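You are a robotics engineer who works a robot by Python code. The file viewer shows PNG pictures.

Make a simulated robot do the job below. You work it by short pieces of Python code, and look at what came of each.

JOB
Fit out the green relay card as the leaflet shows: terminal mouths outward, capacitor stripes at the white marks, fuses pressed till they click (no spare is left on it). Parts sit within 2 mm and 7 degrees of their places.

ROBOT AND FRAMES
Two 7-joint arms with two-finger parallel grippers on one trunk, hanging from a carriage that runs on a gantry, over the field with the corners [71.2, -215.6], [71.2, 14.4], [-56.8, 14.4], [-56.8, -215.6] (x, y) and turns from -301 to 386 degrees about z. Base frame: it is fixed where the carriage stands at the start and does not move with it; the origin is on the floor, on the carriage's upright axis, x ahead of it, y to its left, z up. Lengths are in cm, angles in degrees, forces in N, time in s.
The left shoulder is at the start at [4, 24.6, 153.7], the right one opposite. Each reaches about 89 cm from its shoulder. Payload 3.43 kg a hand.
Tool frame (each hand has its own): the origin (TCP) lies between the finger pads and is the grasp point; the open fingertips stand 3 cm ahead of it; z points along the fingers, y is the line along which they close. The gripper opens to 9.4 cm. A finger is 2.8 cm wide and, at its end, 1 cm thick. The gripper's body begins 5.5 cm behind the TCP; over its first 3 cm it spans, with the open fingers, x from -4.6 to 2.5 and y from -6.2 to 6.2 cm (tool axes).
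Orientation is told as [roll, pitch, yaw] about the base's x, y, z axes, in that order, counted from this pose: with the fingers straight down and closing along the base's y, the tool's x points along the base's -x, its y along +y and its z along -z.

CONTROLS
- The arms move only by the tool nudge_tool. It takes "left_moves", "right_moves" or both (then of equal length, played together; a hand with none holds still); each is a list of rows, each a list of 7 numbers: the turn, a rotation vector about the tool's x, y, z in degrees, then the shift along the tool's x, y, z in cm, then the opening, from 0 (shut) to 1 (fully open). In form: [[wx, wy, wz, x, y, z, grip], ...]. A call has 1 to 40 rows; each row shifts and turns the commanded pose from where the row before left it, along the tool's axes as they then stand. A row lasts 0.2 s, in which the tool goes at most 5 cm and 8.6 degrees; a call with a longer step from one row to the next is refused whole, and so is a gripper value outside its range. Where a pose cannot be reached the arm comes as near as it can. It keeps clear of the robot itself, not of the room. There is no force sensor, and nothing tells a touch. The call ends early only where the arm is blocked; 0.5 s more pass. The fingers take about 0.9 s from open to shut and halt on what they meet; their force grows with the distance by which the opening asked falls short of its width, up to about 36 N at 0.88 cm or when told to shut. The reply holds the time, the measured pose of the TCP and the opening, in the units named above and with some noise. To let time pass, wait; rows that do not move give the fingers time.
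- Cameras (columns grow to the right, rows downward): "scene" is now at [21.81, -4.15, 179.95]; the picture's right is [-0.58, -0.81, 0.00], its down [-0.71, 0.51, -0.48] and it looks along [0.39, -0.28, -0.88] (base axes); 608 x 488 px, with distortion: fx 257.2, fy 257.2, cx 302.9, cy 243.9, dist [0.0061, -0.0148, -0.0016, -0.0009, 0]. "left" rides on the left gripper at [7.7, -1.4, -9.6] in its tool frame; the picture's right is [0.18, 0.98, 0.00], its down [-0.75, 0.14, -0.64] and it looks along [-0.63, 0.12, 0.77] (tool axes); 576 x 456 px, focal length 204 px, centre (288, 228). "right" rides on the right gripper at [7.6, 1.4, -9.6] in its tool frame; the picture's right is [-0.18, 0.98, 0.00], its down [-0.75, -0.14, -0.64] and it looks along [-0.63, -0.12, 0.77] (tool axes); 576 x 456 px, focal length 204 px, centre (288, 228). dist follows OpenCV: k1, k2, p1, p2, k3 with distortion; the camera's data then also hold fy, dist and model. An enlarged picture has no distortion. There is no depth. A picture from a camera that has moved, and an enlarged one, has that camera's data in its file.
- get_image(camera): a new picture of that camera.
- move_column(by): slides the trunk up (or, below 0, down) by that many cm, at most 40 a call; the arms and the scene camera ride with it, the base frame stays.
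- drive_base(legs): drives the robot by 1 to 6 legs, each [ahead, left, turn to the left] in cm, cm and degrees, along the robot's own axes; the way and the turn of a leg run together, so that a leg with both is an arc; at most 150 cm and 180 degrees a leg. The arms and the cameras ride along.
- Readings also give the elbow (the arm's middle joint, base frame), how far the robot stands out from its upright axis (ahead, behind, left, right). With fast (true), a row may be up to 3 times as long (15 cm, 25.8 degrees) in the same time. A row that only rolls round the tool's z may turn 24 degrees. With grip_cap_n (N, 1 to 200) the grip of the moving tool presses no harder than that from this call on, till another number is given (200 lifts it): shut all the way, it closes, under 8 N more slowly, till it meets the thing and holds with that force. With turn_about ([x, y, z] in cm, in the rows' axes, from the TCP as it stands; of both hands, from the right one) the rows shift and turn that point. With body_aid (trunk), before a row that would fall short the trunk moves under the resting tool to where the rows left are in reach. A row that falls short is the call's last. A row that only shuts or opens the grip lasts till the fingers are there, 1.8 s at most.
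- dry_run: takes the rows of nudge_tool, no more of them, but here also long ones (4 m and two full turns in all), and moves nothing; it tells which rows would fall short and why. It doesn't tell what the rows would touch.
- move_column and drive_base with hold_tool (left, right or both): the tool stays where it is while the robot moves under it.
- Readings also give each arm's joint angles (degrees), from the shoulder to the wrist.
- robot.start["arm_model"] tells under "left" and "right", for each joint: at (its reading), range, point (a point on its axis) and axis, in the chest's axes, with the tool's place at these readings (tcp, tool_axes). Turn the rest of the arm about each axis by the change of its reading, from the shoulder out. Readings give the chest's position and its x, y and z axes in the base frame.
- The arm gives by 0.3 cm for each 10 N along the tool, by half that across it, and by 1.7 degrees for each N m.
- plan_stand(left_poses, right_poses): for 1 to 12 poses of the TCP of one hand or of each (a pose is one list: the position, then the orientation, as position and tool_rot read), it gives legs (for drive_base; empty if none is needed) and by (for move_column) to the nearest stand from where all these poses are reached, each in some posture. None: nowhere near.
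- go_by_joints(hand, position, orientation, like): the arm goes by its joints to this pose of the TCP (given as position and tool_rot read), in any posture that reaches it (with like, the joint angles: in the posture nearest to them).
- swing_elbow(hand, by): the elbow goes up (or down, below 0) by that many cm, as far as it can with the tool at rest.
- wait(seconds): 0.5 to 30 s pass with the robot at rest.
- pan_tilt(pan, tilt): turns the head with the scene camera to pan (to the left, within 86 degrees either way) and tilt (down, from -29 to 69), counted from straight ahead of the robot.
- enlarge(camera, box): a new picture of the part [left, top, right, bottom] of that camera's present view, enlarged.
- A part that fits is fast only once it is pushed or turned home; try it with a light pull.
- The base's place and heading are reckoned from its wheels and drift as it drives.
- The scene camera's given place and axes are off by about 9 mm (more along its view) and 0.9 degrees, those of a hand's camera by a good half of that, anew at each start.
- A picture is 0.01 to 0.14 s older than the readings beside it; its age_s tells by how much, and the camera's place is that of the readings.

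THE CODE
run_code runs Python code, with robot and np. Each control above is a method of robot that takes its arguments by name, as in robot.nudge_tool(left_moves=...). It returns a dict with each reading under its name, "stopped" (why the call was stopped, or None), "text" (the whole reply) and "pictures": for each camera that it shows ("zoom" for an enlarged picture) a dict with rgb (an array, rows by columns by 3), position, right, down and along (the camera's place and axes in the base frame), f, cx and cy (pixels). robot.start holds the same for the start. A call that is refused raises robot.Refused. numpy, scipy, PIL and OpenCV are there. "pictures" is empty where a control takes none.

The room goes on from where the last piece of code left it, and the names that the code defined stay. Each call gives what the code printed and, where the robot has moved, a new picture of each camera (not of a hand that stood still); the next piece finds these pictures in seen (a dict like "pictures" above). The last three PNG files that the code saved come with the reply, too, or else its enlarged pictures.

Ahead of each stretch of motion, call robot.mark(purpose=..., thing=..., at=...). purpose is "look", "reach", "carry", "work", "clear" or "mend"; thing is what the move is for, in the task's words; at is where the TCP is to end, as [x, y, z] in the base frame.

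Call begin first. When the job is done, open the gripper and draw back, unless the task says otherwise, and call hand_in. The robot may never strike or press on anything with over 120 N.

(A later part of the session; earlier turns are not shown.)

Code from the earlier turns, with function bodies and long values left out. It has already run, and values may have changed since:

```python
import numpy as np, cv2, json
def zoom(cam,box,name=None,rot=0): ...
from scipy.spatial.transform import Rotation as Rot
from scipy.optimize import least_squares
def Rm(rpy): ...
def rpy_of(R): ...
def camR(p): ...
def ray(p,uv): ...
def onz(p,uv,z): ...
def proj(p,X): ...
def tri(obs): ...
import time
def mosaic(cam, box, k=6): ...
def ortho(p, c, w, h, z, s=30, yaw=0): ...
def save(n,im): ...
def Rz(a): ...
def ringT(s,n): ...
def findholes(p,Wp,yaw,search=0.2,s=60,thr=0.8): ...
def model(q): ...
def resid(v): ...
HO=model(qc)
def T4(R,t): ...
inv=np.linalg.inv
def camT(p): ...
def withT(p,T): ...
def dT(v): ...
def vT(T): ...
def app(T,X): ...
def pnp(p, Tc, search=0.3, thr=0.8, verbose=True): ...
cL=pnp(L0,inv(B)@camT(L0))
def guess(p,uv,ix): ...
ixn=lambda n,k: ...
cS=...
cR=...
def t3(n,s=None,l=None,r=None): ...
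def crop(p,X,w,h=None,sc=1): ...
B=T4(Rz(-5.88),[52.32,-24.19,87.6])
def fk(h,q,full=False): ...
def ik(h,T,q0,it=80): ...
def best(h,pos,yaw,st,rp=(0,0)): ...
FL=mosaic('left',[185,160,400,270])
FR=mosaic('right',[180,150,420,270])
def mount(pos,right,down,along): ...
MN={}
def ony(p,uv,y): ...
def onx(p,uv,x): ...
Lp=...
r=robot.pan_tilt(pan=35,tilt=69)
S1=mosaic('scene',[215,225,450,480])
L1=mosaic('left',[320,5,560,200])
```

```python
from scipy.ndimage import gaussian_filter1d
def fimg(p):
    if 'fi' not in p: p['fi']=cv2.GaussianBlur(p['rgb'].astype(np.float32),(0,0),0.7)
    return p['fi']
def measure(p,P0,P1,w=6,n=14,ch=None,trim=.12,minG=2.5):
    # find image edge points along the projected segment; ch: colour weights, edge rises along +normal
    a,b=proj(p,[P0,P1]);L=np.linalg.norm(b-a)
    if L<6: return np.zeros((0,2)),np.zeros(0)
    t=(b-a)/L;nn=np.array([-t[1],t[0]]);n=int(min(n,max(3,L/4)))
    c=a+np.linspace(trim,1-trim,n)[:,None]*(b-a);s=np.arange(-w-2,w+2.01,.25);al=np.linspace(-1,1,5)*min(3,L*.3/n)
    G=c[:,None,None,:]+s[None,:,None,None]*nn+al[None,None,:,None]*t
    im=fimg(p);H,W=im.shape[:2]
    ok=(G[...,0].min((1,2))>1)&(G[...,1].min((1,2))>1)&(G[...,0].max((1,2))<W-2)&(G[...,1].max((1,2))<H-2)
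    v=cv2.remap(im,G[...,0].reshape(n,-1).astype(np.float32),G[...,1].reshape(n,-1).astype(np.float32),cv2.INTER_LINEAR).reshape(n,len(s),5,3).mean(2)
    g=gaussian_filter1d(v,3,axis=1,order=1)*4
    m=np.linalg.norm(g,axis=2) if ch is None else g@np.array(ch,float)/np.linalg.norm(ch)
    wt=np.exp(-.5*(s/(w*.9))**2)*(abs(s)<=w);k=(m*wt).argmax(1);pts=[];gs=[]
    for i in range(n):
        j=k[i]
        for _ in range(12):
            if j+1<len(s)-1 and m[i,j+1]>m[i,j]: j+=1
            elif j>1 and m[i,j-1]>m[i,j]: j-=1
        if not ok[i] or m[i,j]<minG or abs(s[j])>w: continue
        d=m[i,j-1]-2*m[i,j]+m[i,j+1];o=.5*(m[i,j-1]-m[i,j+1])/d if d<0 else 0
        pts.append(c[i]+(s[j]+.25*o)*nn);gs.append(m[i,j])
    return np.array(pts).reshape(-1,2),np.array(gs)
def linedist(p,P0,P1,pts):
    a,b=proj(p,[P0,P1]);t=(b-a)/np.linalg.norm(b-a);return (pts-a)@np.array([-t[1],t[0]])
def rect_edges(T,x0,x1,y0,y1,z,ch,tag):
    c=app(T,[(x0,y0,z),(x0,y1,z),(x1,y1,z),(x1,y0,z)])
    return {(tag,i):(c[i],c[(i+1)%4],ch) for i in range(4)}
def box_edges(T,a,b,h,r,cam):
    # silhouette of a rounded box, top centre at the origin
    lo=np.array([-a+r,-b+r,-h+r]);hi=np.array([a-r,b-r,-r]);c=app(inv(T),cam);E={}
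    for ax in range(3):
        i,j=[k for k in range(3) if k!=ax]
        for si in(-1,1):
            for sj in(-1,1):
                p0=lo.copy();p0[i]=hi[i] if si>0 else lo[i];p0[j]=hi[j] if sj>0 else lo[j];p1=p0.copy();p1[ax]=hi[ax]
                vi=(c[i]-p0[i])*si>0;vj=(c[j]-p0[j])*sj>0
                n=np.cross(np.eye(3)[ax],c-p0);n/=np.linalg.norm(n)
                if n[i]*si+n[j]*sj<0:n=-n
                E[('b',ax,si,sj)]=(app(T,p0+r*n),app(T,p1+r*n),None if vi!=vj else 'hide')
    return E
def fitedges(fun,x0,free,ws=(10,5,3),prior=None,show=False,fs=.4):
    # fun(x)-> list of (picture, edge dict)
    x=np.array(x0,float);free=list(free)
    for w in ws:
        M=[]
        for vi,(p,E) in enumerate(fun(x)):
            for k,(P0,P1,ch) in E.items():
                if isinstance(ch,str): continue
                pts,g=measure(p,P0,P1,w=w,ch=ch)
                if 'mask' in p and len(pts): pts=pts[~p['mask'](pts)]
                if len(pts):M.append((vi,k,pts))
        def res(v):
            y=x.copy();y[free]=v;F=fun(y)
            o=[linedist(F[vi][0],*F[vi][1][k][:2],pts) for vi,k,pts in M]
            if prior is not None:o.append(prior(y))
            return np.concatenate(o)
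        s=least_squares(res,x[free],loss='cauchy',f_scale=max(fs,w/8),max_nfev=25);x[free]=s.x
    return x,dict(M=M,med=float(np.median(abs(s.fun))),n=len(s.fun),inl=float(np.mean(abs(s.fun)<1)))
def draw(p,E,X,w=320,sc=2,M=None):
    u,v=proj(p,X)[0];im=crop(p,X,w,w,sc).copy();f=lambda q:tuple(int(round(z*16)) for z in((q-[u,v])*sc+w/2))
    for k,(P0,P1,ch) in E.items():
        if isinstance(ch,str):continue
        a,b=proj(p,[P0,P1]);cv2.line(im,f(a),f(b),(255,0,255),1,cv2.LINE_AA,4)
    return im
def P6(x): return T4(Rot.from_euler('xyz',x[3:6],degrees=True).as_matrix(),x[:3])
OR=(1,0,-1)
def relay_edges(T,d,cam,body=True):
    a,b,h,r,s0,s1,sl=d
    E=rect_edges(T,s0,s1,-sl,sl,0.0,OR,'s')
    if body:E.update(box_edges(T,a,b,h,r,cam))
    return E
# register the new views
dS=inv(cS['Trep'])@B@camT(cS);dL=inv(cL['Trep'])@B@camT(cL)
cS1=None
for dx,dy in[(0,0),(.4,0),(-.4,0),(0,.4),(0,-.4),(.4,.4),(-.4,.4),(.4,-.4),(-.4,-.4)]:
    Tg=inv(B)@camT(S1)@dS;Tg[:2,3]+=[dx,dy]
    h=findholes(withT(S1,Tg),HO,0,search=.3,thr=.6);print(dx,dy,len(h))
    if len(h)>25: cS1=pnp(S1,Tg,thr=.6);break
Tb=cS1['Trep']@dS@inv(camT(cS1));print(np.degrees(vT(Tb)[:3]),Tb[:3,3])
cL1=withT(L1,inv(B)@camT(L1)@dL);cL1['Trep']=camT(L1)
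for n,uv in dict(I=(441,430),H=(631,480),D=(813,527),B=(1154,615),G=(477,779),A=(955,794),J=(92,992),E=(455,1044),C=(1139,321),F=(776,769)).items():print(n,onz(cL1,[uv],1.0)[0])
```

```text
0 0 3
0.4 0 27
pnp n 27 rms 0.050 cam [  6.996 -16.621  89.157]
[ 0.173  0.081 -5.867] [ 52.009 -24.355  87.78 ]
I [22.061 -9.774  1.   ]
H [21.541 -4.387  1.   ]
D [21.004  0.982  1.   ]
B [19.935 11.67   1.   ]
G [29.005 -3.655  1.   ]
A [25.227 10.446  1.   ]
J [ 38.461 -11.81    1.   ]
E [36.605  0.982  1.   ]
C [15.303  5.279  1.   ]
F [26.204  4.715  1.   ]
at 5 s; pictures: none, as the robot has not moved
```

```python
st0=dict(I=(22.0,-9.8,5),H=(21.55,-4.45,5),D=(21.0,.95,5),B=(19.9,11.6,5),G=(29.0,-3.7,5),A=(25.2,10.45,-91),J=(38.3,-11.75,-112),E=(36.4,1.1,156),C=(15.2,5.27,-147),F=(26.2,4.6,-21))
RP={n:np.array([x-1.05*np.cos(np.radians(a)),y-1.05*np.sin(np.radians(a)),1.0 if n not in'EJ' else .8,0,0,a]) for n,(x,y,a) in st0.items()}
vis=dict(I='S L 1',H='S 1',D='S 1 2',B='L 1 2',G='S 1 2',A='S L 1 2',J='S 1 2',E='S 1 2',C='S 1 2',F='S 1 2')
RD=np.array([1.42,1.47,2.0,.1,.85,1.25,1.12])
keys=list(RP)
V={'S':cS,'L':cL,'1':cL1,'2':cS1}
for c in V.values():fimg(c)
def fun(x,body=True):
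    Vs=dict(V);Vs['1']=withT(cL1,camT(cL1)@dT(x[7:13]));Vs['2']=withT(cS1,camT(cS1)@dT(x[13:19]));Vs['S']=withT(cS,camT(cS)@dT(x[19:25]));o=[]
    for i,n in enumerate(keys):
        T=P6(x[25+6*i:31+6*i])
        for v in vis[n].split():o.append((Vs[v],relay_edges(T,x[:7],Vs[v]['position'],body)))
    return o
x=np.r_[RD,np.zeros(18),np.concatenate([RP[n] for n in keys])]
F=fun(x);ims=[]
for (p,E) in F[:12]: ims.append(draw(p,E,E[('s',0)][0],w=240,sc=1 if p['cam']=='left' else 2))
save('o.png',np.vstack([np.hstack(ims[:6]),np.hstack(ims[6:12])]))
```

```text
at 5 s; pictures: o.png
```

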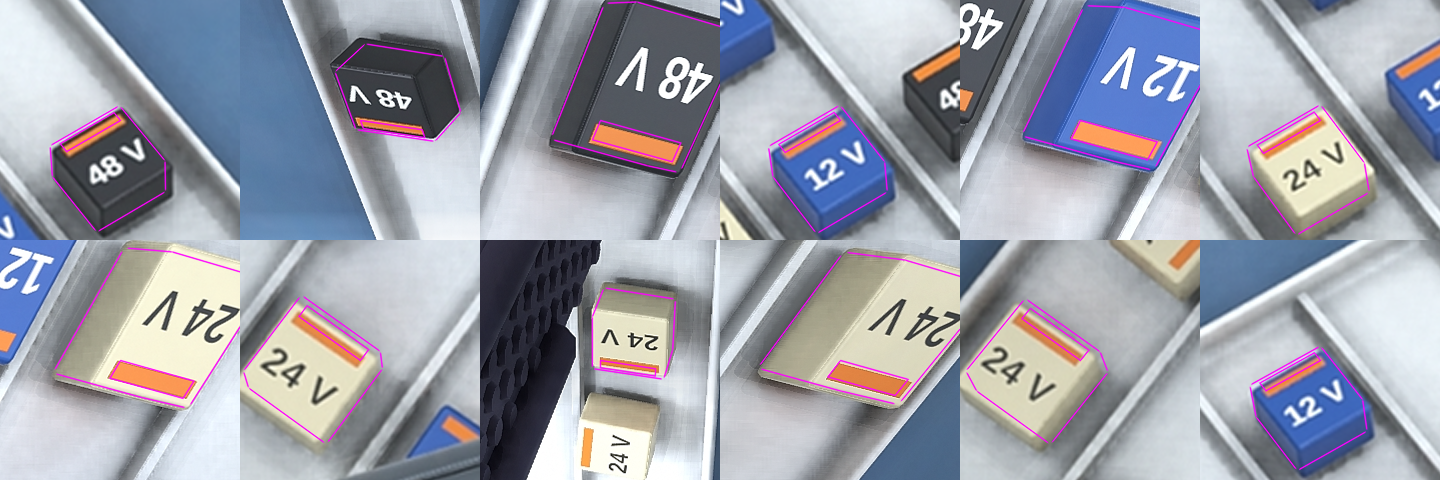

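```python
t=time.time()
x[0:7]=[1.5,1.5,2.1,.1,.82,1.32,1.2]
free=[4,6]+list(range(7,25))+[25+6*i+j for i in range(10) for j in(0,1,2,5)]
pr=lambda y:np.r_[y[7:10]*300,y[10:13]*5,y[13:16]*300,y[16:19]*1,y[19:22]*300,y[22:25]*1]
x,inf=fitedges(lambda y:fun(y,False),x,free,ws=(10,5),prior=pr);print(inf['med'],inf['inl'],time.time()-t,x[:25])
free=list(range(0,25))+[25+6*i+j for i in range(10) for j in range(6)]
x,inf=fitedges(fun,x,free,ws=(6,3),prior=pr);print(inf['med'],inf['inl'],time.time()-t,x[:25])
for i,n in enumerate(keys):print(n,x[25+6*i:31+6*i])
F=fun(x);ims=[]
for (p,E) in F[:12]: ims.append(draw(p,E,E[('s',0)][0],w=240,sc=.8 if p['cam']=='left' else 1.6))
save('o.png',np.vstack([np.hstack(ims[:6]),np.hstack(ims[6:12])]))
```

```text
0.12132489242776834 0.9839506172839506 19.35751438140869 [ 1.5    1.5    2.1    0.1    0.923  1.32   1.199  0.001  0.002  0.001 -0.039 -0.169 -0.144  0.001  0.     0.001  0.042  0.1   -0.121  0.     0.002 -0.
 -0.231 -0.007 -0.105]
0.16439682820368962 0.9415204678362573 144.06898307800293 [ 1.563  1.541  2.02   0.218  0.897  1.294  1.199  0.004  0.005 -0.001 -0.026 -0.055 -0.067  0.002 -0.005  0.     0.447  0.224 -0.071  0.     0.002 -0.001
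 -0.174 -0.01   0.055]
I [20.678 -9.908  1.136  0.216  1.051  6.008]
H [20.128 -4.542  1.149  0.197  0.868  6.064]
D [19.583  0.805  1.157 -1.014 -0.041  5.851]
B [18.479 11.541  1.162  0.399 -0.071  5.814]
G [27.572 -3.79   1.141  0.204  0.604  5.89 ]
A [ 24.86   11.483   1.156  -0.055   0.305 -88.792]
J [  38.728  -10.667    0.728   -0.415   -0.074 -115.389]
E [ 37.398   0.919   0.73   -0.053  -0.279 162.019]
C [  15.894    5.822    1.158    0.034   -0.568 -146.398]
F [ 24.83    4.929   1.281  -6.775  -3.387 -20.41 ]
at 5 s; pictures: o.png
```

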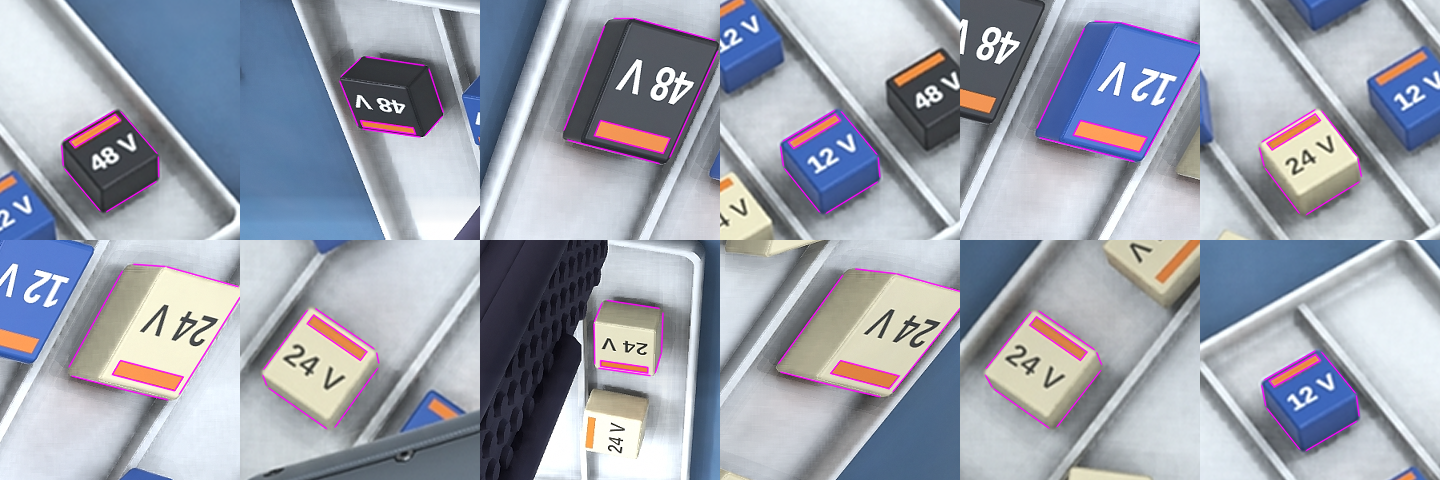

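```python
for i,n in enumerate(keys):RP[n]=x[25+6*i:31+6*i].copy()
cL1=withT(cL1,camT(cL1)@dT(x[7:13]));cS1=withT(cS1,camT(cS1)@dT(x[13:19]));cS=withT(cS,camT(cS)@dT(x[19:25]))
RD=np.array([1.55,1.52,2.0,.18,.9,1.3,1.2])
q=withT(seen['left'],camT(cL1));print('wall',app(B,onz(q,[(81,171),(230,191),(330,203),(440,216),(560,245)],-1.75)))
# hand-eye from fingers + level card
FP={'left':(FL,[(233,73),(235,276),(1036,215),(954,386)]),'right':(FR,[(271,224),(350,408),(1117,71),(1105,278)])}
OBS={'left':[(0,cL['Trep'],camT(cL),1),(1,cL1['Trep'],camT(cL1),.3)],'right':[(0,cR['Trep'],camT(cR),1)]}
DEL={};BB={}
def calib(h,verbose=True):
    ob=OBS[h];js=sorted(set(o[0] for o in ob));p,uv=FP[h]
    def Bm(v,j): k=7+4*js.index(j);return T4(Rz(v[k]),v[k+1:k+4])
    def res(v):
        d=dT(v[:6]);w=v[6]
        o=[(proj(withT(p,MN[h]@d),[(w,-4.695,3),(-w,-4.695,3),(w,4.695,3),(-w,4.695,3)])-uv).ravel()/4,[(w-1.38)/.05]]
        for j,Tr,Tc,wt in ob:
            e=vT(inv(Tr@d)@Bm(v,j)@Tc);o.append(wt*np.r_[np.degrees(e[:3])/.08,e[3:]/.04])
        return np.concatenate(o)
    v0=np.r_[np.zeros(6),1.38,np.tile([-5.88,52.3,-24.2,87.6],len(js))]
    s=least_squares(res,v0,loss='soft_l1',f_scale=2);v=s.x;DEL[h]=dT(v[:6])
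    for j in js:BB[h,j]=Bm(v,j)
    if verbose:
        print(h,'rot',np.degrees(v[:3]),'mount',(MN[h]@DEL[h])[:3,3],'w',v[6].round(3),'B',v[7:].round(2),'finger res',(s.fun[:8]*4).round(1))
        print((s.fun[9:].reshape(-1,6)*[.08,.08,.08,.04,.04,.04]/np.array([o[3] for o in ob])[:,None]).round(2)[-8:])
calib('left');calib('right')
from scipy.spatial.transform import Slerp
GR={'left':1.,'right':1.};LAST={};STAND=1
def toolT(h,p=None):
    p=p or robot.get_image(camera=h)['pictures'][h]
    return p.get('Trep',camT(p))@inv(MN[h])
def rows_of(Ts,grips):
    o=[]
    for a,b,g in zip(Ts[:-1],Ts[1:],grips):
        d=inv(a)@b;o.append([*np.degrees(Rot.from_matrix(d[:3,:3]).as_rotvec()),*d[:3,3],float(g)])
    return [[float(z) for z in r] for r in o]
def path(T0,vias,v=4.2,w=8.,blend=3.,rot=(0,1),yawdir=None,ramp=1.5):
    # vias: positions, then the end pose; the turn is spread over the share rot of the way
    T1=vias[-1];P=[T0[:3,3]]+[np.array(p,float) for p in vias[:-1]]+[T1[:3,3]];pts=[P[0]]
    for i in range(1,len(P)-1):
        a,b,c=P[i-1],P[i],P[i+1];la,lc=np.linalg.norm(a-b),np.linalg.norm(c-b)
        p0=b+(a-b)/la*min(blend,la*(.5 if i>1 else .6));p1=b+(c-b)/lc*min(blend,lc*(.5 if i<len(P)-2 else .6))
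        for t in np.linspace(0,1,12):pts.append((1-t)**2*p0+2*t*(1-t)*b+t*t*p1)
    pts=np.array(pts+[P[-1]]);s=np.r_[0,np.cumsum(np.linalg.norm(np.diff(pts,axis=0),axis=1)+1e-9)]
    u=np.linspace(0,1,600);X=np.stack([np.interp(u*s[-1],s,pts[:,k]) for k in range(3)],1)
    rv=Rot.from_matrix(T1[:3,:3]@T0[:3,:3].T).as_rotvec()
    if yawdir is not None and rv[2]*yawdir<0: a=np.linalg.norm(rv);rv=rv/a*(a-2*np.pi)
    f=np.clip((u-rot[0])/(rot[1]-rot[0]),0,1);f=.5*f+.5*f*f*(3-2*f)
    c=np.r_[0,np.cumsum(np.maximum(np.linalg.norm(np.diff(X,axis=0),axis=1)/v,np.diff(f)*np.degrees(np.linalg.norm(rv))/w)+1e-9)]
    n=int(np.ceil(c[-1]+ramp));k=np.arange(n)+.5;vel=np.minimum(1,np.minimum(k,n-k)/max(ramp,1e-3)*1.0+.0);
    while vel.sum()<c[-1]: n+=1;k=np.arange(n)+.5;vel=np.minimum(1,np.minimum(k,n-k)/max(ramp,1e-3))
    cc=np.r_[0,np.cumsum(vel)]/vel.sum()*c[-1];uu=np.interp(cc,c,u)
    return [T4(Rot.from_rotvec(rv*np.interp(a,u,f)).as_matrix()@T0[:3,:3],[np.interp(a,u,X[:,k]) for k in range(3)]) for a in uu]
def brief(r,h):
    print('t',r['time'],h,r[h+'_position'],r[h+'_tool_rot'],'w',r[h+'_width'],'q',r[h+'_joint angles'],'STOP '+str(r['stopped']) if r['stopped'] else '')
def send(h,rows,**kw):
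    for i in range(0,len(rows),40):
        r=robot.nudge_tool(**{h+'_moves':rows[i:i+40]},**kw);LAST['r']=r;GR[h]=rows[min(i+39,len(rows)-1)][6];brief(r,h)
        if r['stopped'] or 'short' in r['text']: print(r['text']);break
    return r
def plan(h,vias,grip=None,gat=0,T0=None,**kw):
    T0=toolT(h) if T0 is None else T0
    Ts=path(T0,vias,**kw);n=len(Ts)-1
    return rows_of(Ts,[GR[h] if grip is None or i<gat*n else grip for i in range(n)])
def dry(h,rows):
    t=robot.dry_run(**{h+'_moves':rows[:40]})['text'];print('dry',len(rows),t);return t
def gT(Tpart,k,depth,dx=0):
    # tool pose for a part (top centre frame): k = angle of the tool's x in the part's frame; fingertips depth below its top
    return Tpart@T4(Rz(k)@np.diag([1.,-1,-1]),[0,0,3-depth])@T4(np.eye(3),[dx,0,0])
def flat(x): return P6([x[0],x[1],x[2],0,0,x[5]])
def up(T,d): T=T.copy();T[2,3]+=d;return T
Bl=BB['left',1];G=Bl@gT(flat(RP['J']),0,1.3);print(G[:3,3],rpy_of(G[:3,:3]))
rows=plan('left',[G[:3,3]+[-1,-1.5,12],up(G,4.5)],grip=.55,rot=(0,.85));dry('left',rows);print(np.array(rows).round(2))
```

```text
wall [[100.563 -92.218  85.85 ]
 [ 99.481 -60.963  85.85 ]
 [ 98.271 -37.348  85.85 ]
 [ 96.743  -8.68   85.85 ]
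 [ 99.455  32.129  85.85 ]]
left rot [ 0.067  0.468 -0.188] mount [ 7.847 -1.722 -9.725] w 1.355 B [ -5.72  52.43 -24.48  87.53  -5.91  52.47 -24.47  87.51] finger res [ 0.6  0.2 -0.4 -0.   0.1 -1.3 -0.3  1.3]
[[-0.02 -0.01 -0.01 -0.    0.    0.  ]
 [ 0.19  0.13  0.11  0.    0.   -0.  ]]
right rot [ 0.289 -0.064  0.5  ] mount [ 7.175  0.76  -9.572] w 1.318 B [ -6.02  52.56 -24.59  87.54] finger res [ 0.   0.8  0.5 -1.5 -1.  -2.7  0.6  3.8]
[[ 0. -0. -0.  0.  0.  0.]]
[ 89.897 -39.069  89.94 ] [ 0.     0.    58.697]
dry 11 every row is in reach
[[-0.    0.   -1.77 -0.42  0.65  0.96  0.55]
 [-0.01  0.   -6.9  -1.21  1.75  2.63  0.55]
 [-0.01  0.   -7.05 -1.11  1.26  2.08  0.55]
 [-0.01  0.   -7.05 -1.13  0.99  1.86  0.55]
 [-0.01  0.   -7.05 -1.18  0.81  1.78  0.55]
 [-0.01  0.   -7.05 -1.28  0.66  1.78  0.55]
 [-0.01  0.   -7.05 -1.42  0.52  1.88  0.55]
 [-0.01  0.   -7.05 -1.53  0.36  2.23  0.55]
 [-0.01  0.   -6.73 -1.28  0.13  3.22  0.55]
 [-0.    0.   -1.04 -0.87 -0.02  3.6   0.55]
 [ 0.   -0.    0.   -0.29 -0.01  1.2   0.55]]
at 5 s; pictures: scene
```

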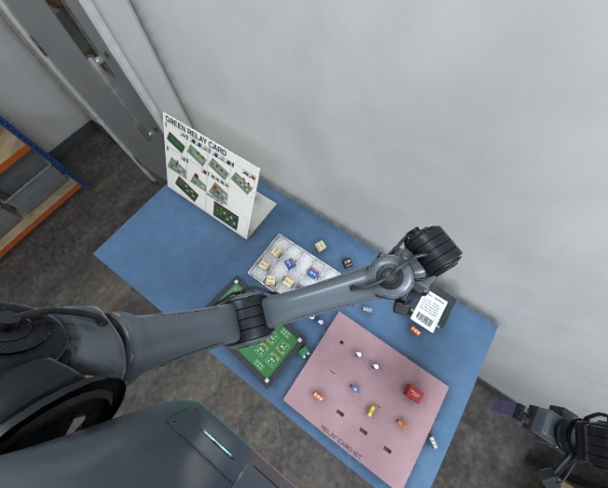

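```python
z=zoom('left',[225,150,365,230]);zq=withT(z,Bl@camT(cL1))
a=ortho(zq,[95,-39],30,20,85.78,s=20);b=ortho(withT(cS,Bl@camT(cS)),[95,-39],30,20,85.78,s=20)
for im in(a,b):
    for X in range(86,105,2): cv2.putText(im,str(X),(5,int(200-(X-95)*20)+4),0,.4,(255,0,0));cv2.line(im,(30,int(200-(X-95)*20)),(300,int(200-(X-95)*20)),(255,0,0),1)
save('o.png',np.hstack([a,b]))
```

```text
at 5 s; pictures: o.png
```

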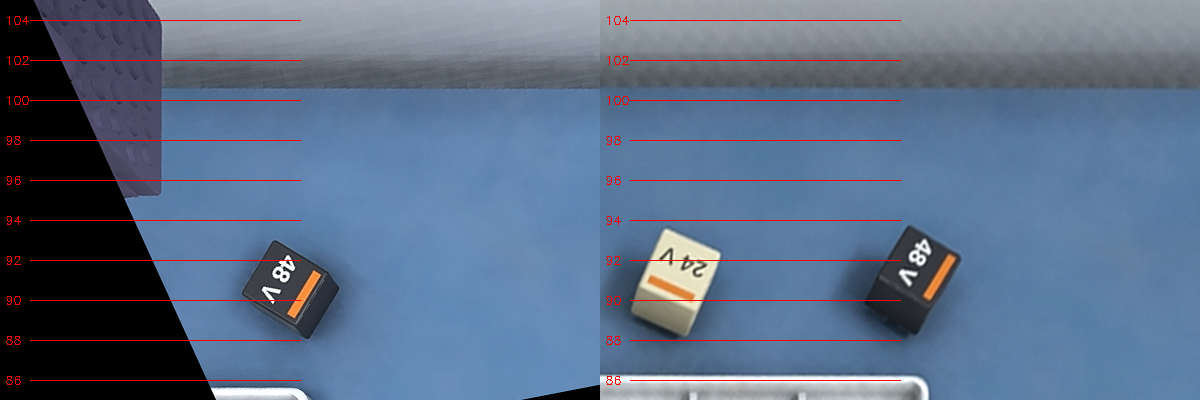

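```python
robot.mark(purpose='reach',thing='black 48 V relay',at=[float(v) for v in G[:3,3]])
r=send('left',rows)
T=toolT('left');print('err tool',vT(inv(up(G,4.5))@T)*[57.3,57.3,57.3,1,1,1])
def view(h,box,Bm=None):
    p=mosaic(h,box);Tr=camT(p);q=withT(p,inv(BB[h,STAND] if Bm is None else Bm)@Tr@DEL[h]);q['Trep']=Tr;return q
def boxof(h,Xs,pad=8,p=None):
    # pixel box of card-frame points in the hand camera's plain picture
    p=p or robot.get_image(camera=h)['pictures'][h]
    q=withT(p,inv(BB[h,STAND])@camT(p)@DEL[h]);uv=proj(q,Xs);c=(uv.min(0)+uv.max(0))/2;sz=np.maximum(uv.max(0)-uv.min(0)+2*pad,[89,69])
    n=np.ceil((sz-6)/[90,70]);sz=n*[90,70]+6;lo=c-sz/2
    return [int(lo[0]),int(lo[1]),int(lo[0]+sz[0]-7),int(lo[1]+sz[1]-7)]
v=view('left',[200,100,380,270]);print(v['n'])
E=relay_edges(P6(RP['J']),RD,v['position'])
save('o.png',draw(v,E,RP['J'][:3],w=800,sc=.9))
```

```text
t 7.8 left [89.92, -38.93, 94.52] [0.1, -0.2, 59.0] w 5.2 q [27.2, -13.9, -12.6, 45.0, 23.6, -73.4, 53.8] 
err tool [-0.119 -0.323 -0.124 -0.259  0.323  0.003]
6
at 8 s; pictures: scene, left, o.png
```

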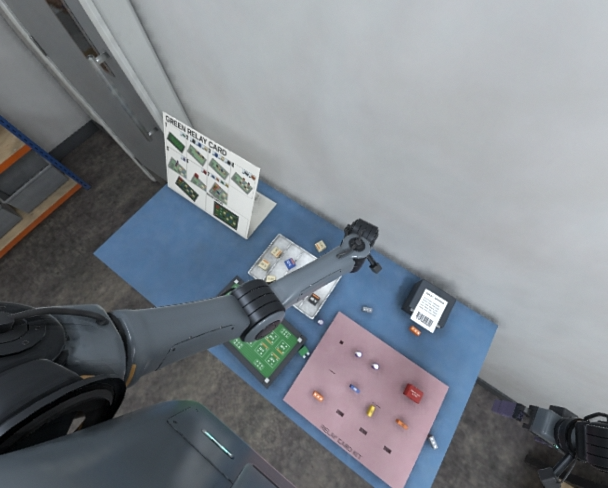

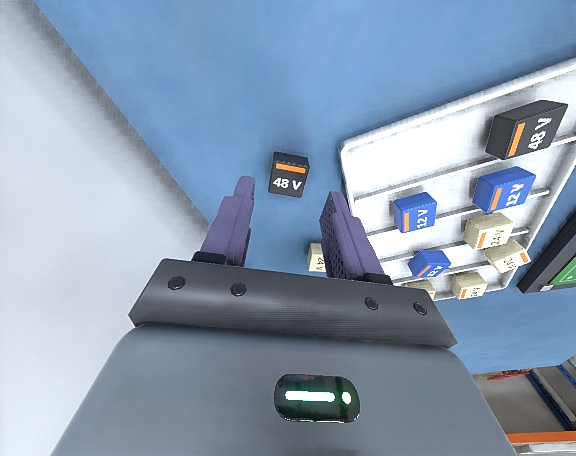

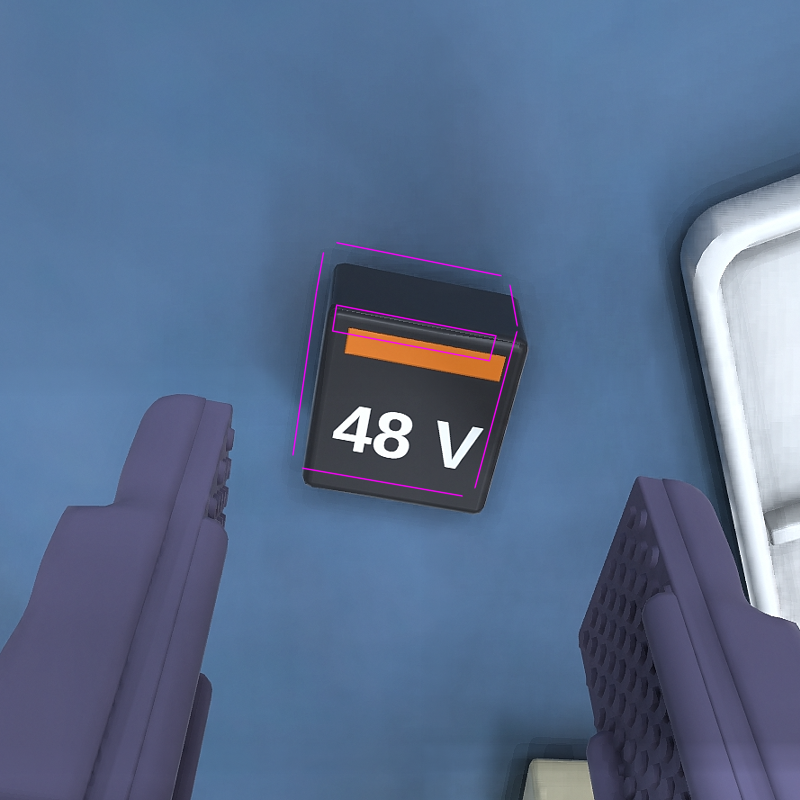

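```python
v=view('left',[250,90,575,260]);fimg(v)
def orange_blobs(p,minA=60):
    im=p['rgb'].astype(int);R,Gc,Bc=im[...,0],im[...,1],im[...,2]
    m=((R-Bc>100)&(R-Gc>45)&(Gc-Bc>20)).astype(np.uint8);n,l,st,ce=cv2.connectedComponentsWithStats(m)
    return np.array([ce[i] for i in range(1,n) if st[i,4]>minA])
def camfit(v,parts,ws=(12,5,3)):
    T0=camT(v);ob=orange_blobs(v);X=np.array([app(P6(RP[n]),[1.1,0,0]) for n in parts]);uv=proj(v,X)
    m=ob[[np.linalg.norm(ob-u,axis=1).argmin() for u in uv]];print((m-uv).round(0).tolist())
    s=least_squares(lambda d:np.r_[(proj(withT(v,T0@dT(d)),X)-m).ravel(),d[:3]*200,d[3:]*2],np.zeros(6))
    def f(d):
        q=withT(v,T0@dT(d));return [(q,relay_edges(P6(RP[n]),RD,q['position'])) for n in parts]
    d,inf=fitedges(f,s.x,range(6),ws=ws);print(inf['med'],inf['inl'],np.degrees(d[:3]),d[3:])
    return withT(v,T0@dT(d))
v2=camfit(v,'JIHGD')
OBS['left'].append((1,v['Trep'],camT(v2),.4));calib('left')
print(LAST['r']['text'])
print(toolT('left'))
Tf=fk('left',LAST['r']['left_joint angles']);print(Tf[:3,3]+LAST['r']['chest position'],rpy_of(Tf[:3,:3]))
save('o.png',draw(v2,relay_edges(P6(RP['J']),RD,v2['position']),RP['J'][:3],w=500,sc=1.3))
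```

```text
[[11.0, 24.0], [1.0, 19.0], [1.0, 13.0], [5.0, 12.0], [-0.0, 9.0]]
0.5648033654622215 0.6704730831973899 [-0.183  0.244  0.222] [-0.25  -0.348 -0.105]
left rot [ 0.035  0.615 -0.309] mount [ 7.864 -1.759 -9.738] w 1.357 B [ -5.53  52.47 -24.47  87.54  -5.64  52.28 -24.38  87.61] finger res [ 1.5 -0.4 -0.2 -0.4 -0.8  0.1 -1.8  2.2]
[[ 0.02 -0.04 -0.03 -0.   -0.   -0.  ]
 [ 0.23  0.16  0.02  0.23  0.06 -0.06]
 [-0.15  0.27  0.13 -0.05 -0.11 -0.02]]
time: 7.8
left_position: [89.92, -38.93, 94.52]
left_tool_rot: [0.1, -0.2, 59.0]
left_width: 5.2
left_joint angles: [27.2, -13.9, -12.6, 45.0, 23.6, -73.4, 53.8]
left_elbow: [57.34, -30.48, 126.18]
right_position: [72.19, -90.91, 111.73]
right_tool_rot: [-0.2, 0.0, 0.0]
right_width: 9.39
right_joint angles: [20.0, 70.8, -33.7, 104.3, -82.4, -20.6, 111.8]
right_elbow: [46.58, -102.08, 142.64]
left joints allow a turn about the tool's z of: [360.0, 0.0]
trunk travel left (down, up): [-69.0, 9.1]
robot x, y, heading: [35.97, -46.21, -0.1]
stands out: [59.4, 9.4, 31.6, 63.7]
chest position: [35.81, -46.34, 153.73]
chest axes: [[1.0, 0.0, 0.0], [0.0, 1.0, 0.0001], [0.0, -0.0001, 1.0]]
head pan, tilt: [35.1, 68.7]
[[ -0.518  -0.856   0.001  89.756]
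 [ -0.856   0.518   0.006 -38.68 ]
 [ -0.006   0.002  -1.     94.437]
 [  0.      0.      0.      1.   ]]
[ 89.861 -38.862  94.384] [ 0.08  -0.311 58.873]
at 8 s; pictures: o.png
```

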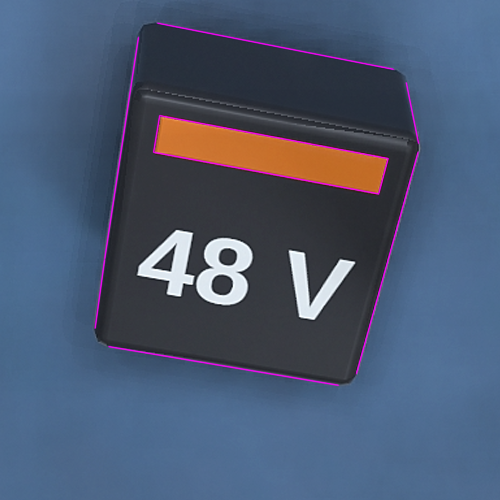

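```python
def M_(h): return MN[h]@DEL[h]
def f(y): 
    return [(q,relay_edges(P6(y[7:13]),y[:7],q['position'])) for q in (v2,)]+[(q,relay_edges(P6(np.r_[y[13:16],y[10:13]]),y[:7],q['position'])) for q in (cL1,)]
y,inf=fitedges(f,np.r_[RD,RP['J'],RP['J'][:3]],[0,1,2,3,4,7,8,9,10,11,12,13,14],ws=(5,3),prior=lambda y:np.r_[y[10:12]*10,(y[3]-.1)*20]);print(y,inf['med'],inf['inl'])
Tt=camT(v2)@inv(M_('left'))
Gc=gT(flat(y[7:13]),0,1.3);d=inv(Tt)@Gc;print(np.degrees(vT(d)[:3]),d[:3,3])
ft=withT(v2,M_('left'));print(proj(ft,[(1.36,-2.6,3),(1.36,2.6,3),(-1.36,2.6,3)]))
im=v2['rgb'].copy()
for u in proj(ft,[(1.36,-2.6,3),(-1.36,-2.6,3),(1.36,2.6,3),(-1.36,2.6,3)]):cv2.circle(im,(int(u[0]),int(u[1])),3,(255,255,0),-1)
save('o.png',np.hstack([im[300:900,:750],draw(v2,relay_edges(P6(y[7:13]),y[:7],v2['position']),y[7:10],w=600,sc=1.8)]))
```

```text
[   1.551    1.528    2.034    0.2      0.892    1.3      1.2     38.735  -10.624    0.63    -0.616    0.022 -115.453   38.732  -10.667    0.728] 0.13439880066405713 0.9780701754385965
[ 0.437  0.413 -0.014] [ 0.009 -0.099  4.46 ]
[[ 36.367 526.374]
 [479.247 605.162]
 [412.426 784.729]]
at 8 s; pictures: o.png
```

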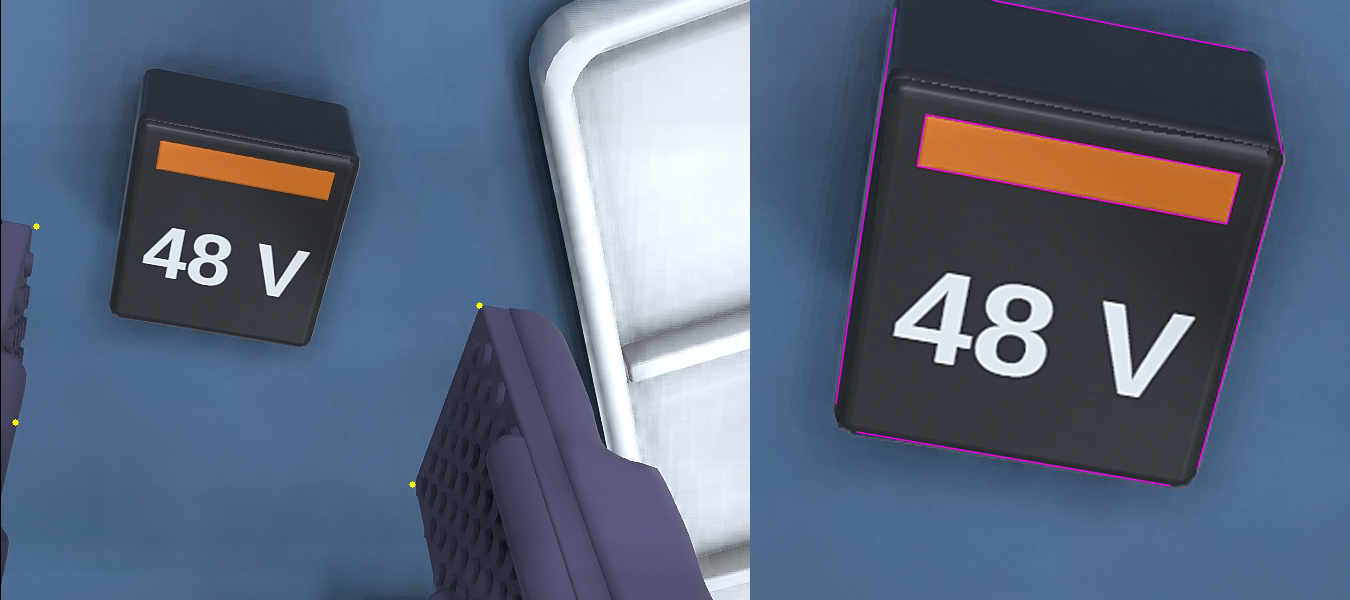

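```python
RD=np.array([1.55,1.525,2.02,.2,.9,1.3,1.2])
def rel(h,d,grip=None,v=2.5,ramp=1.5,tail=0):
    # straight move by d (4x4, tool frame)
    Ts=path(np.eye(4),[d],v=v,ramp=ramp);g=GR[h] if grip is None else grip
    return rows_of(Ts,[g]*(len(Ts)-1))+[[0,0,0,0,0,0,float(g)]]*tail
def shut(g=0.): return [[0,0,0,0,0,0,float(g)]]
r=send('left',rel('left',d)+shut())
SLOT={'F%d'%(i+1):np.array([2.4,2-4.7*i,2.02,0,0,180]) for i in range(4)}
SLOT.update({'N%d'%(i+1):np.array([-2.4,2-4.7*i,2.02,0,0,0]) for i in range(4)})
def inhand(h,x0,fe,ws=(14,6,3),box=(235,150,330,280),prior=None,v=None):
    v=v or mosaic(h,list(box));q=withT(v,M_(h));fimg(q)
    Fl=np.diag([1.,-1,-1,1])   # part pose is kept in a frame with z up: Tool@Fl@P6(x)
    f=lambda y:[(q,fe(Fl@P6(y),q['position']))]
    y,inf=fitedges(f,x0,range(6),ws=ws,prior=prior)
    print('inhand',y,'med %.2f inl %.2f n %d'%(inf['med'],inf['inl'],inf['n']))
    return y,q,f(y)[0][1]
Fl=np.diag([1.,-1,-1,1])
y,q,E=inhand('left',[0,0,-1.7,0,0,0],lambda T,c:relay_edges(T,RD,c))
save('o.png',draw(q,E,[0,0,2],w=700,sc=1.3))
```

```text
t 9.9 left [89.81, -39.13, 90.04] [-0.3, 0.4, 58.7] w 2.98 q [34.4, -15.1, -6.8, 25.7, 16.6, -60.9, 58.5] 
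inhand [-0.063 -0.013 -1.73   0.294 -1.414  0.32 ] med 0.29 inl 0.74 n 65
at 10 s; pictures: scene, left, o.png
```

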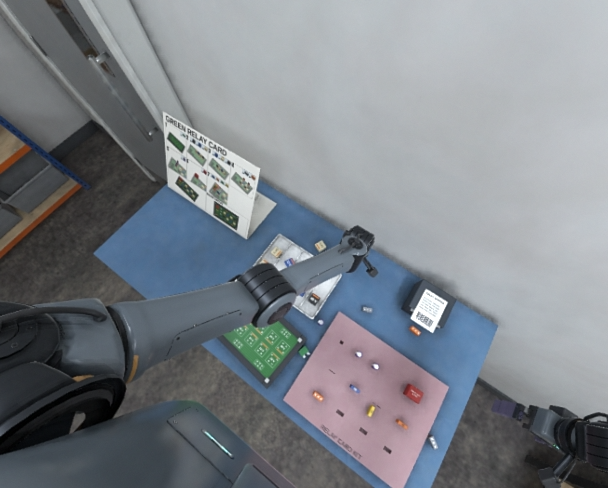

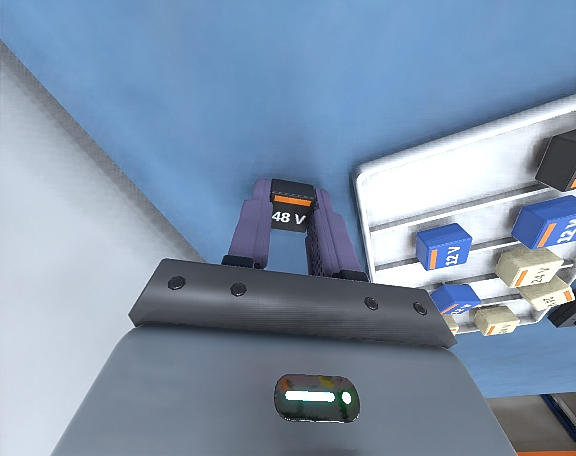

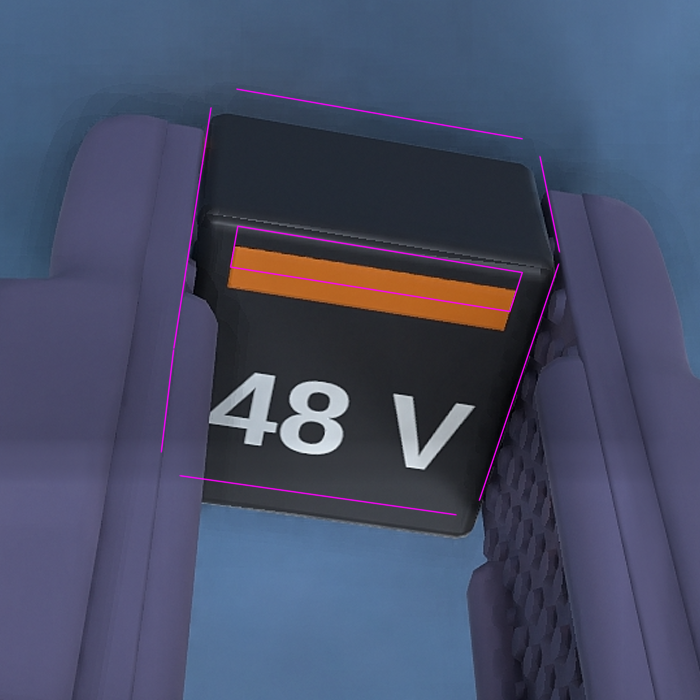

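```python
def held_edges(E,T,hw):
    # T: part pose in the tool frame; hide silhouettes that run along the fingers
    o={}
    for k,(a,b,ch) in E.items():
        if k[0]=='b' and abs(a[1])>hw-.45 and abs(b[1])>hw-.45 and a[1]*b[1]>0: ch='hide'
        o[k]=(a,b,ch)
    return o
def relay_held(T,c): return held_edges(relay_edges(T,RD,c),T,1.5)
def score(q,E,w=3):
    s=0
    for k,(a,b,ch) in E.items():
        if isinstance(ch,str):continue
        pts,g=measure(q,a,b,w=w,ch=ch);s+=np.minimum(g,15).sum()
    return s
def multi(q,f,x0,grid):
    best=max(((score(q,f(x0+g)[0][1],5),i) for i,g in enumerate(grid)));return x0+grid[best[1]]
def inhand(h,x0,fe,box=(240,160,326,228),v=None,sig=(1,.05,1,.4,3,.4),rng=.4,ws=(7,4,2.5)):
    v=v or mosaic(h,list(box));q=withT(v,M_(h));fimg(q);x0=np.array(x0,float)
    f=lambda y:[(q,fe(Fl@P6(y),q['position']))]
    y=multi(q,f,x0,[np.array([a,0,0,0,0,0]) for a in np.arange(-rng,rng+.01,.05)])
    y,inf=fitedges(f,y,range(6),ws=ws,prior=lambda y:(y-x0)/np.array(sig)*.3)
    print('inhand',y,'med %.2f inl %.2f n %d'%(inf['med'],inf['inl'],inf['n']))
    return y,q,f(y)[0][1]
y,q,E=inhand('left',[0,0,-1.7,0,0,0],relay_held,v=q)
print(vT(inv(T@d)@toolT('left'))*[57.3,57.3,57.3,1,1,1])
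save('o.png',draw(q,E,[0,0,2],w=560,sc=1.3))
```

```text
inhand [-0.255 -0.012 -1.695  0.685  0.61   0.161] med 0.14 inl 1.00 n 77
[ 0.019  0.26  -0.096  0.329 -0.244  0.024]
at 10 s; pictures: o.png
```

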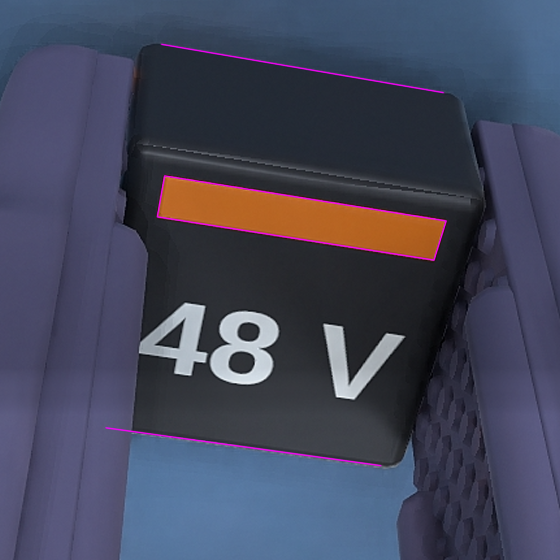

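```python
CMD={'left':up(G,4.5)@d,'right':toolT('right')}
def e6(D): return vT(D)*[57.296,57.296,57.296,1,1,1]
def send(h,rows,**kw):
    for i in range(0,len(rows),40):
        r=robot.nudge_tool(**{h+'_moves':rows[i:i+40]},**kw);LAST['r']=r
        for w in rows[i:i+40]: CMD[h]=CMD[h]@T4(Rot.from_rotvec(w[:3],degrees=True).as_matrix(),w[3:6]);GR[h]=w[6]
        brief(r,h)
        if r['stopped'] or 'short' in r['text']: print(r['text']);break
    print('   meas-cmd',e6(inv(CMD[h])@toolT(h)).round(2))
    return r
HELD={'left':Fl@P6(y)}
def goal(h,slot,dz): return BB[h,STAND]@up(P6(slot),dz)@inv(HELD[h])
Tg=goal('left',SLOT['F4'],2.5);T0=CMD['left'];print(Tg[:3,3],rpy_of(Tg[:3,:3]))
robot.mark(purpose='carry',thing='black 48 V relay',at=[float(a) for a in goal('left',SLOT['F4'],0)[:3,3]])
rows=plan('left',[T0[:3,3]+[0,0,7.5],Tg[:3,3]+[0,0,4],Tg],T0=T0,rot=(.1,.85));dry('left',rows)
r=send('left',rows)
```

```text
[ 53.244 -36.665  93.829] [ 0.684  0.612 -5.792]
dry 14 every row is in reach
t 13.2 left [53.08, -36.51, 93.86] [0.7, 0.9, -5.7] w 2.98 q [-22.3, 21.3, -44.7, 109.2, 9.1, -79.7, 33.9] 
   meas-cmd [ 0.08  0.09 -0.19  0.27  0.04 -0.03]
at 13 s; pictures: scene, left
```

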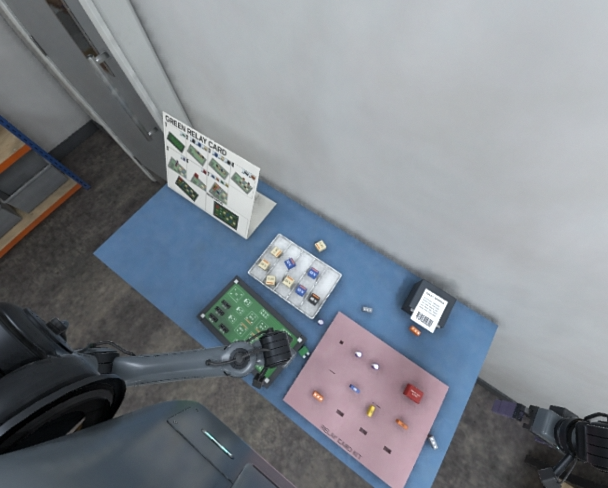

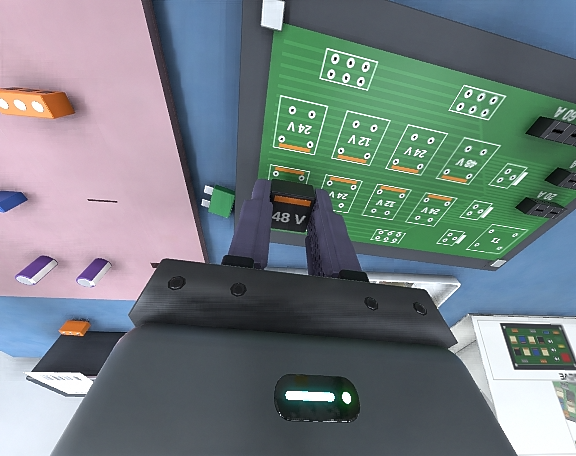

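```python
def look(h,box=(235,35,505,235),add=True,search=.4):
    v=view(h,list(box));Tr=v['Trep'];T0=camT(v)
    v.pop('Trep');c=pnp(v,T0,search=search,thr=.75,verbose=False);c['Trep']=Tr
    print('pnp n',len(c['holes']),'rms %.3f'%c['rms'],'vs predicted',e6(inv(T0)@camT(c)).round(2))
    if add:OBS[h].append((STAND,Tr,camT(c),1))
    return c
c=look('left')
y,q,E=inhand('left',y,relay_held,v=c);HELD['left']=Fl@P6(y)
def partpose(h,c): 
    T=camT(c)@inv(M_(h))@HELD[h];return T
def show6(T): return np.r_[T[:3,3],Rot.from_matrix(T[:3,:3]).as_euler('xyz',degrees=True)]
print(show6(partpose('left',c)))
Mold=M_('left');calib('left');HELD['left']=M_('left')@inv(Mold)@HELD['left'];print(show6(Fl@HELD['left']))
```

```text
pnp n 56 rms 0.078 vs predicted [ 0.07 -0.12  0.18  0.07  0.02 -0.03]
inhand [-0.277 -0.017 -1.716  0.389  0.687  0.392] med 0.19 inl 1.00 n 76
[   2.128  -12.012    4.553   -0.229   -0.086 -179.787]
left rot [ 0.068  0.577 -0.253] mount [ 7.86  -1.751 -9.746] w 1.357 B [ -5.6   52.45 -24.48  87.55  -5.54  52.27 -24.43  87.59] finger res [ 1.6  0.1  0.   0.  -0.8 -0.4 -1.5  1.9]
[[-0.02 -0.04 -0.04  0.    0.    0.  ]
 [ 0.19  0.26 -0.12  0.21  0.06 -0.03]
 [-0.18  0.38 -0.   -0.07 -0.12  0.01]
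 [ 0.04 -0.02  0.04  0.   -0.   -0.01]]
[-0.276 -0.016 -1.713  0.388  0.654  0.324]
at 13 s; pictures: 153_zoom.png, 154_zoom.png, 155_zoom.png
```

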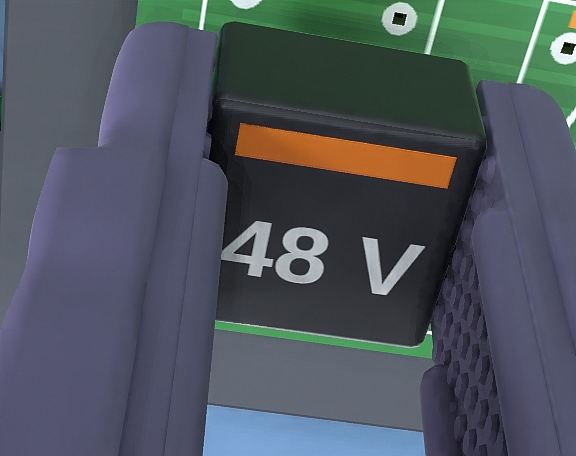

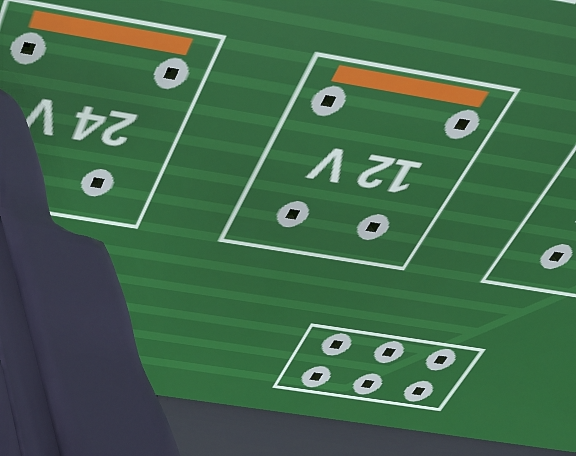

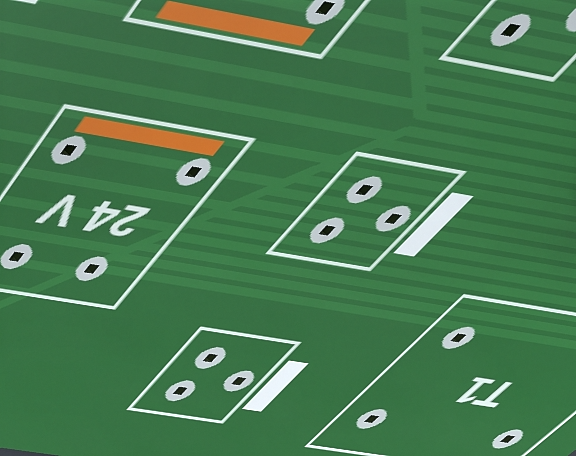

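```python
def Bloc(h,c): return c['Trep']@DEL[h]@inv(camT(c))
def goalc(h,c,slot,dz): return Bloc(h,c)@up(P6(slot),dz)@inv(HELD[h])
def tiny(): save('o.png',np.zeros((8,8,3),np.uint8))
Tg=goalc('left',c,SLOT['F4'],.8)
r=send('left',rel('left',inv(CMD['left'])@Tg,v=.8))
c=look('left');y,q,E=inhand('left',show6(Fl@HELD['left']),relay_held,v=c,rng=.1);HELD['left']=Fl@P6(y)
print(show6(partpose('left',c)))
save('o.png',draw(q,E,[0,0,3],w=700,sc=1.))
```

```text
t 14.3 left [53.22, -36.73, 92.25] [0.7, 0.9, -5.7] w 2.98 q [-22.0, 20.1, -44.2, 105.9, 8.7, -77.5, 33.6] 
   meas-cmd [-0.3   0.14 -0.11  0.07 -0.06 -0.06]
pnp n 45 rms 0.084 vs predicted [-0.    0.05 -0.08  0.15 -0.02 -0.12]
inhand [-0.242  0.003 -1.663  1.435  0.323 -0.309] med 0.16 inl 0.99 n 77
[  2.187 -12.026   3.007   0.77   -0.42  179.616]
at 14 s; pictures: scene, left, o.png
```

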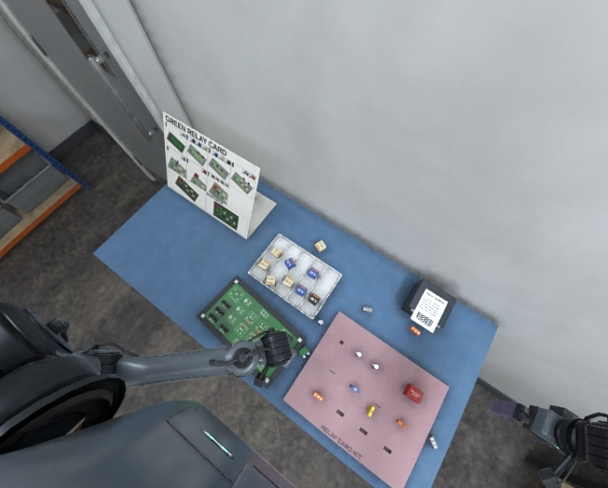

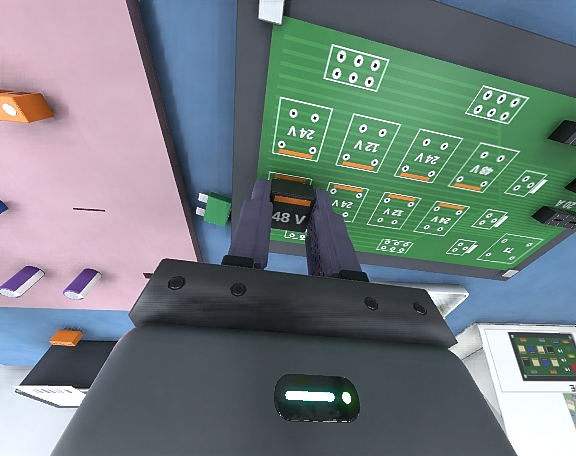

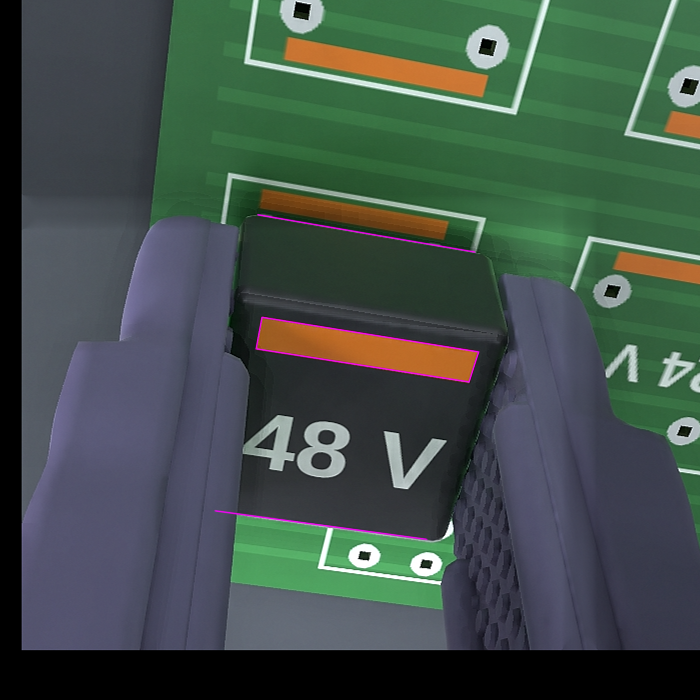

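```python
print(LAST['r']['chest position'],LAST['r']['chest axes'],seen['left']['age_s'])
r=robot.wait(seconds=1.0);brief(r,'left');print(r['chest position'],r['chest axes'])
print('   meas-cmd',e6(inv(CMD['left'])@toolT('left')).round(2))
c2=look('left',add=False);print(show6(partpose('left',c2)));print(show6(partpose('left',c)))
tiny()
```

```text
[35.81, -46.34, 153.66] [[1.0, 0.0, 0.0], [0.0, 1.0, 0.0], [0.0, 0.0, 1.0]] 0.104
t 15.3 left [53.22, -36.74, 92.26] [0.7, 0.9, -5.7] w 2.98 q [-22.0, 20.1, -44.2, 106.0, 8.6, -77.5, 33.6] 
[35.81, -46.34, 153.66] [[1.0, 0.0, 0.0], [0.0, 1.0, 0.0], [0.0, 0.0, 1.0]]
   meas-cmd [-0.28  0.13 -0.11  0.07 -0.07 -0.07]
pnp n 45 rms 0.085 vs predicted [-0.01  0.04 -0.08  0.15 -0.03 -0.09]
[  2.203 -12.044   2.991   0.796  -0.406 179.611]
[  2.187 -12.026   3.007   0.77   -0.42  179.616]
at 15 s; pictures: scene, o.png
```

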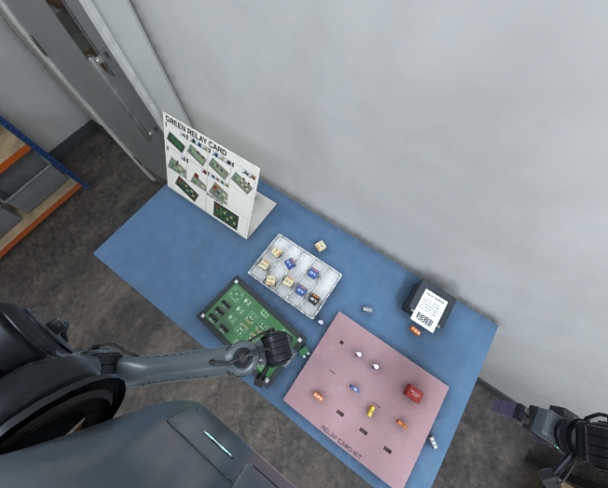

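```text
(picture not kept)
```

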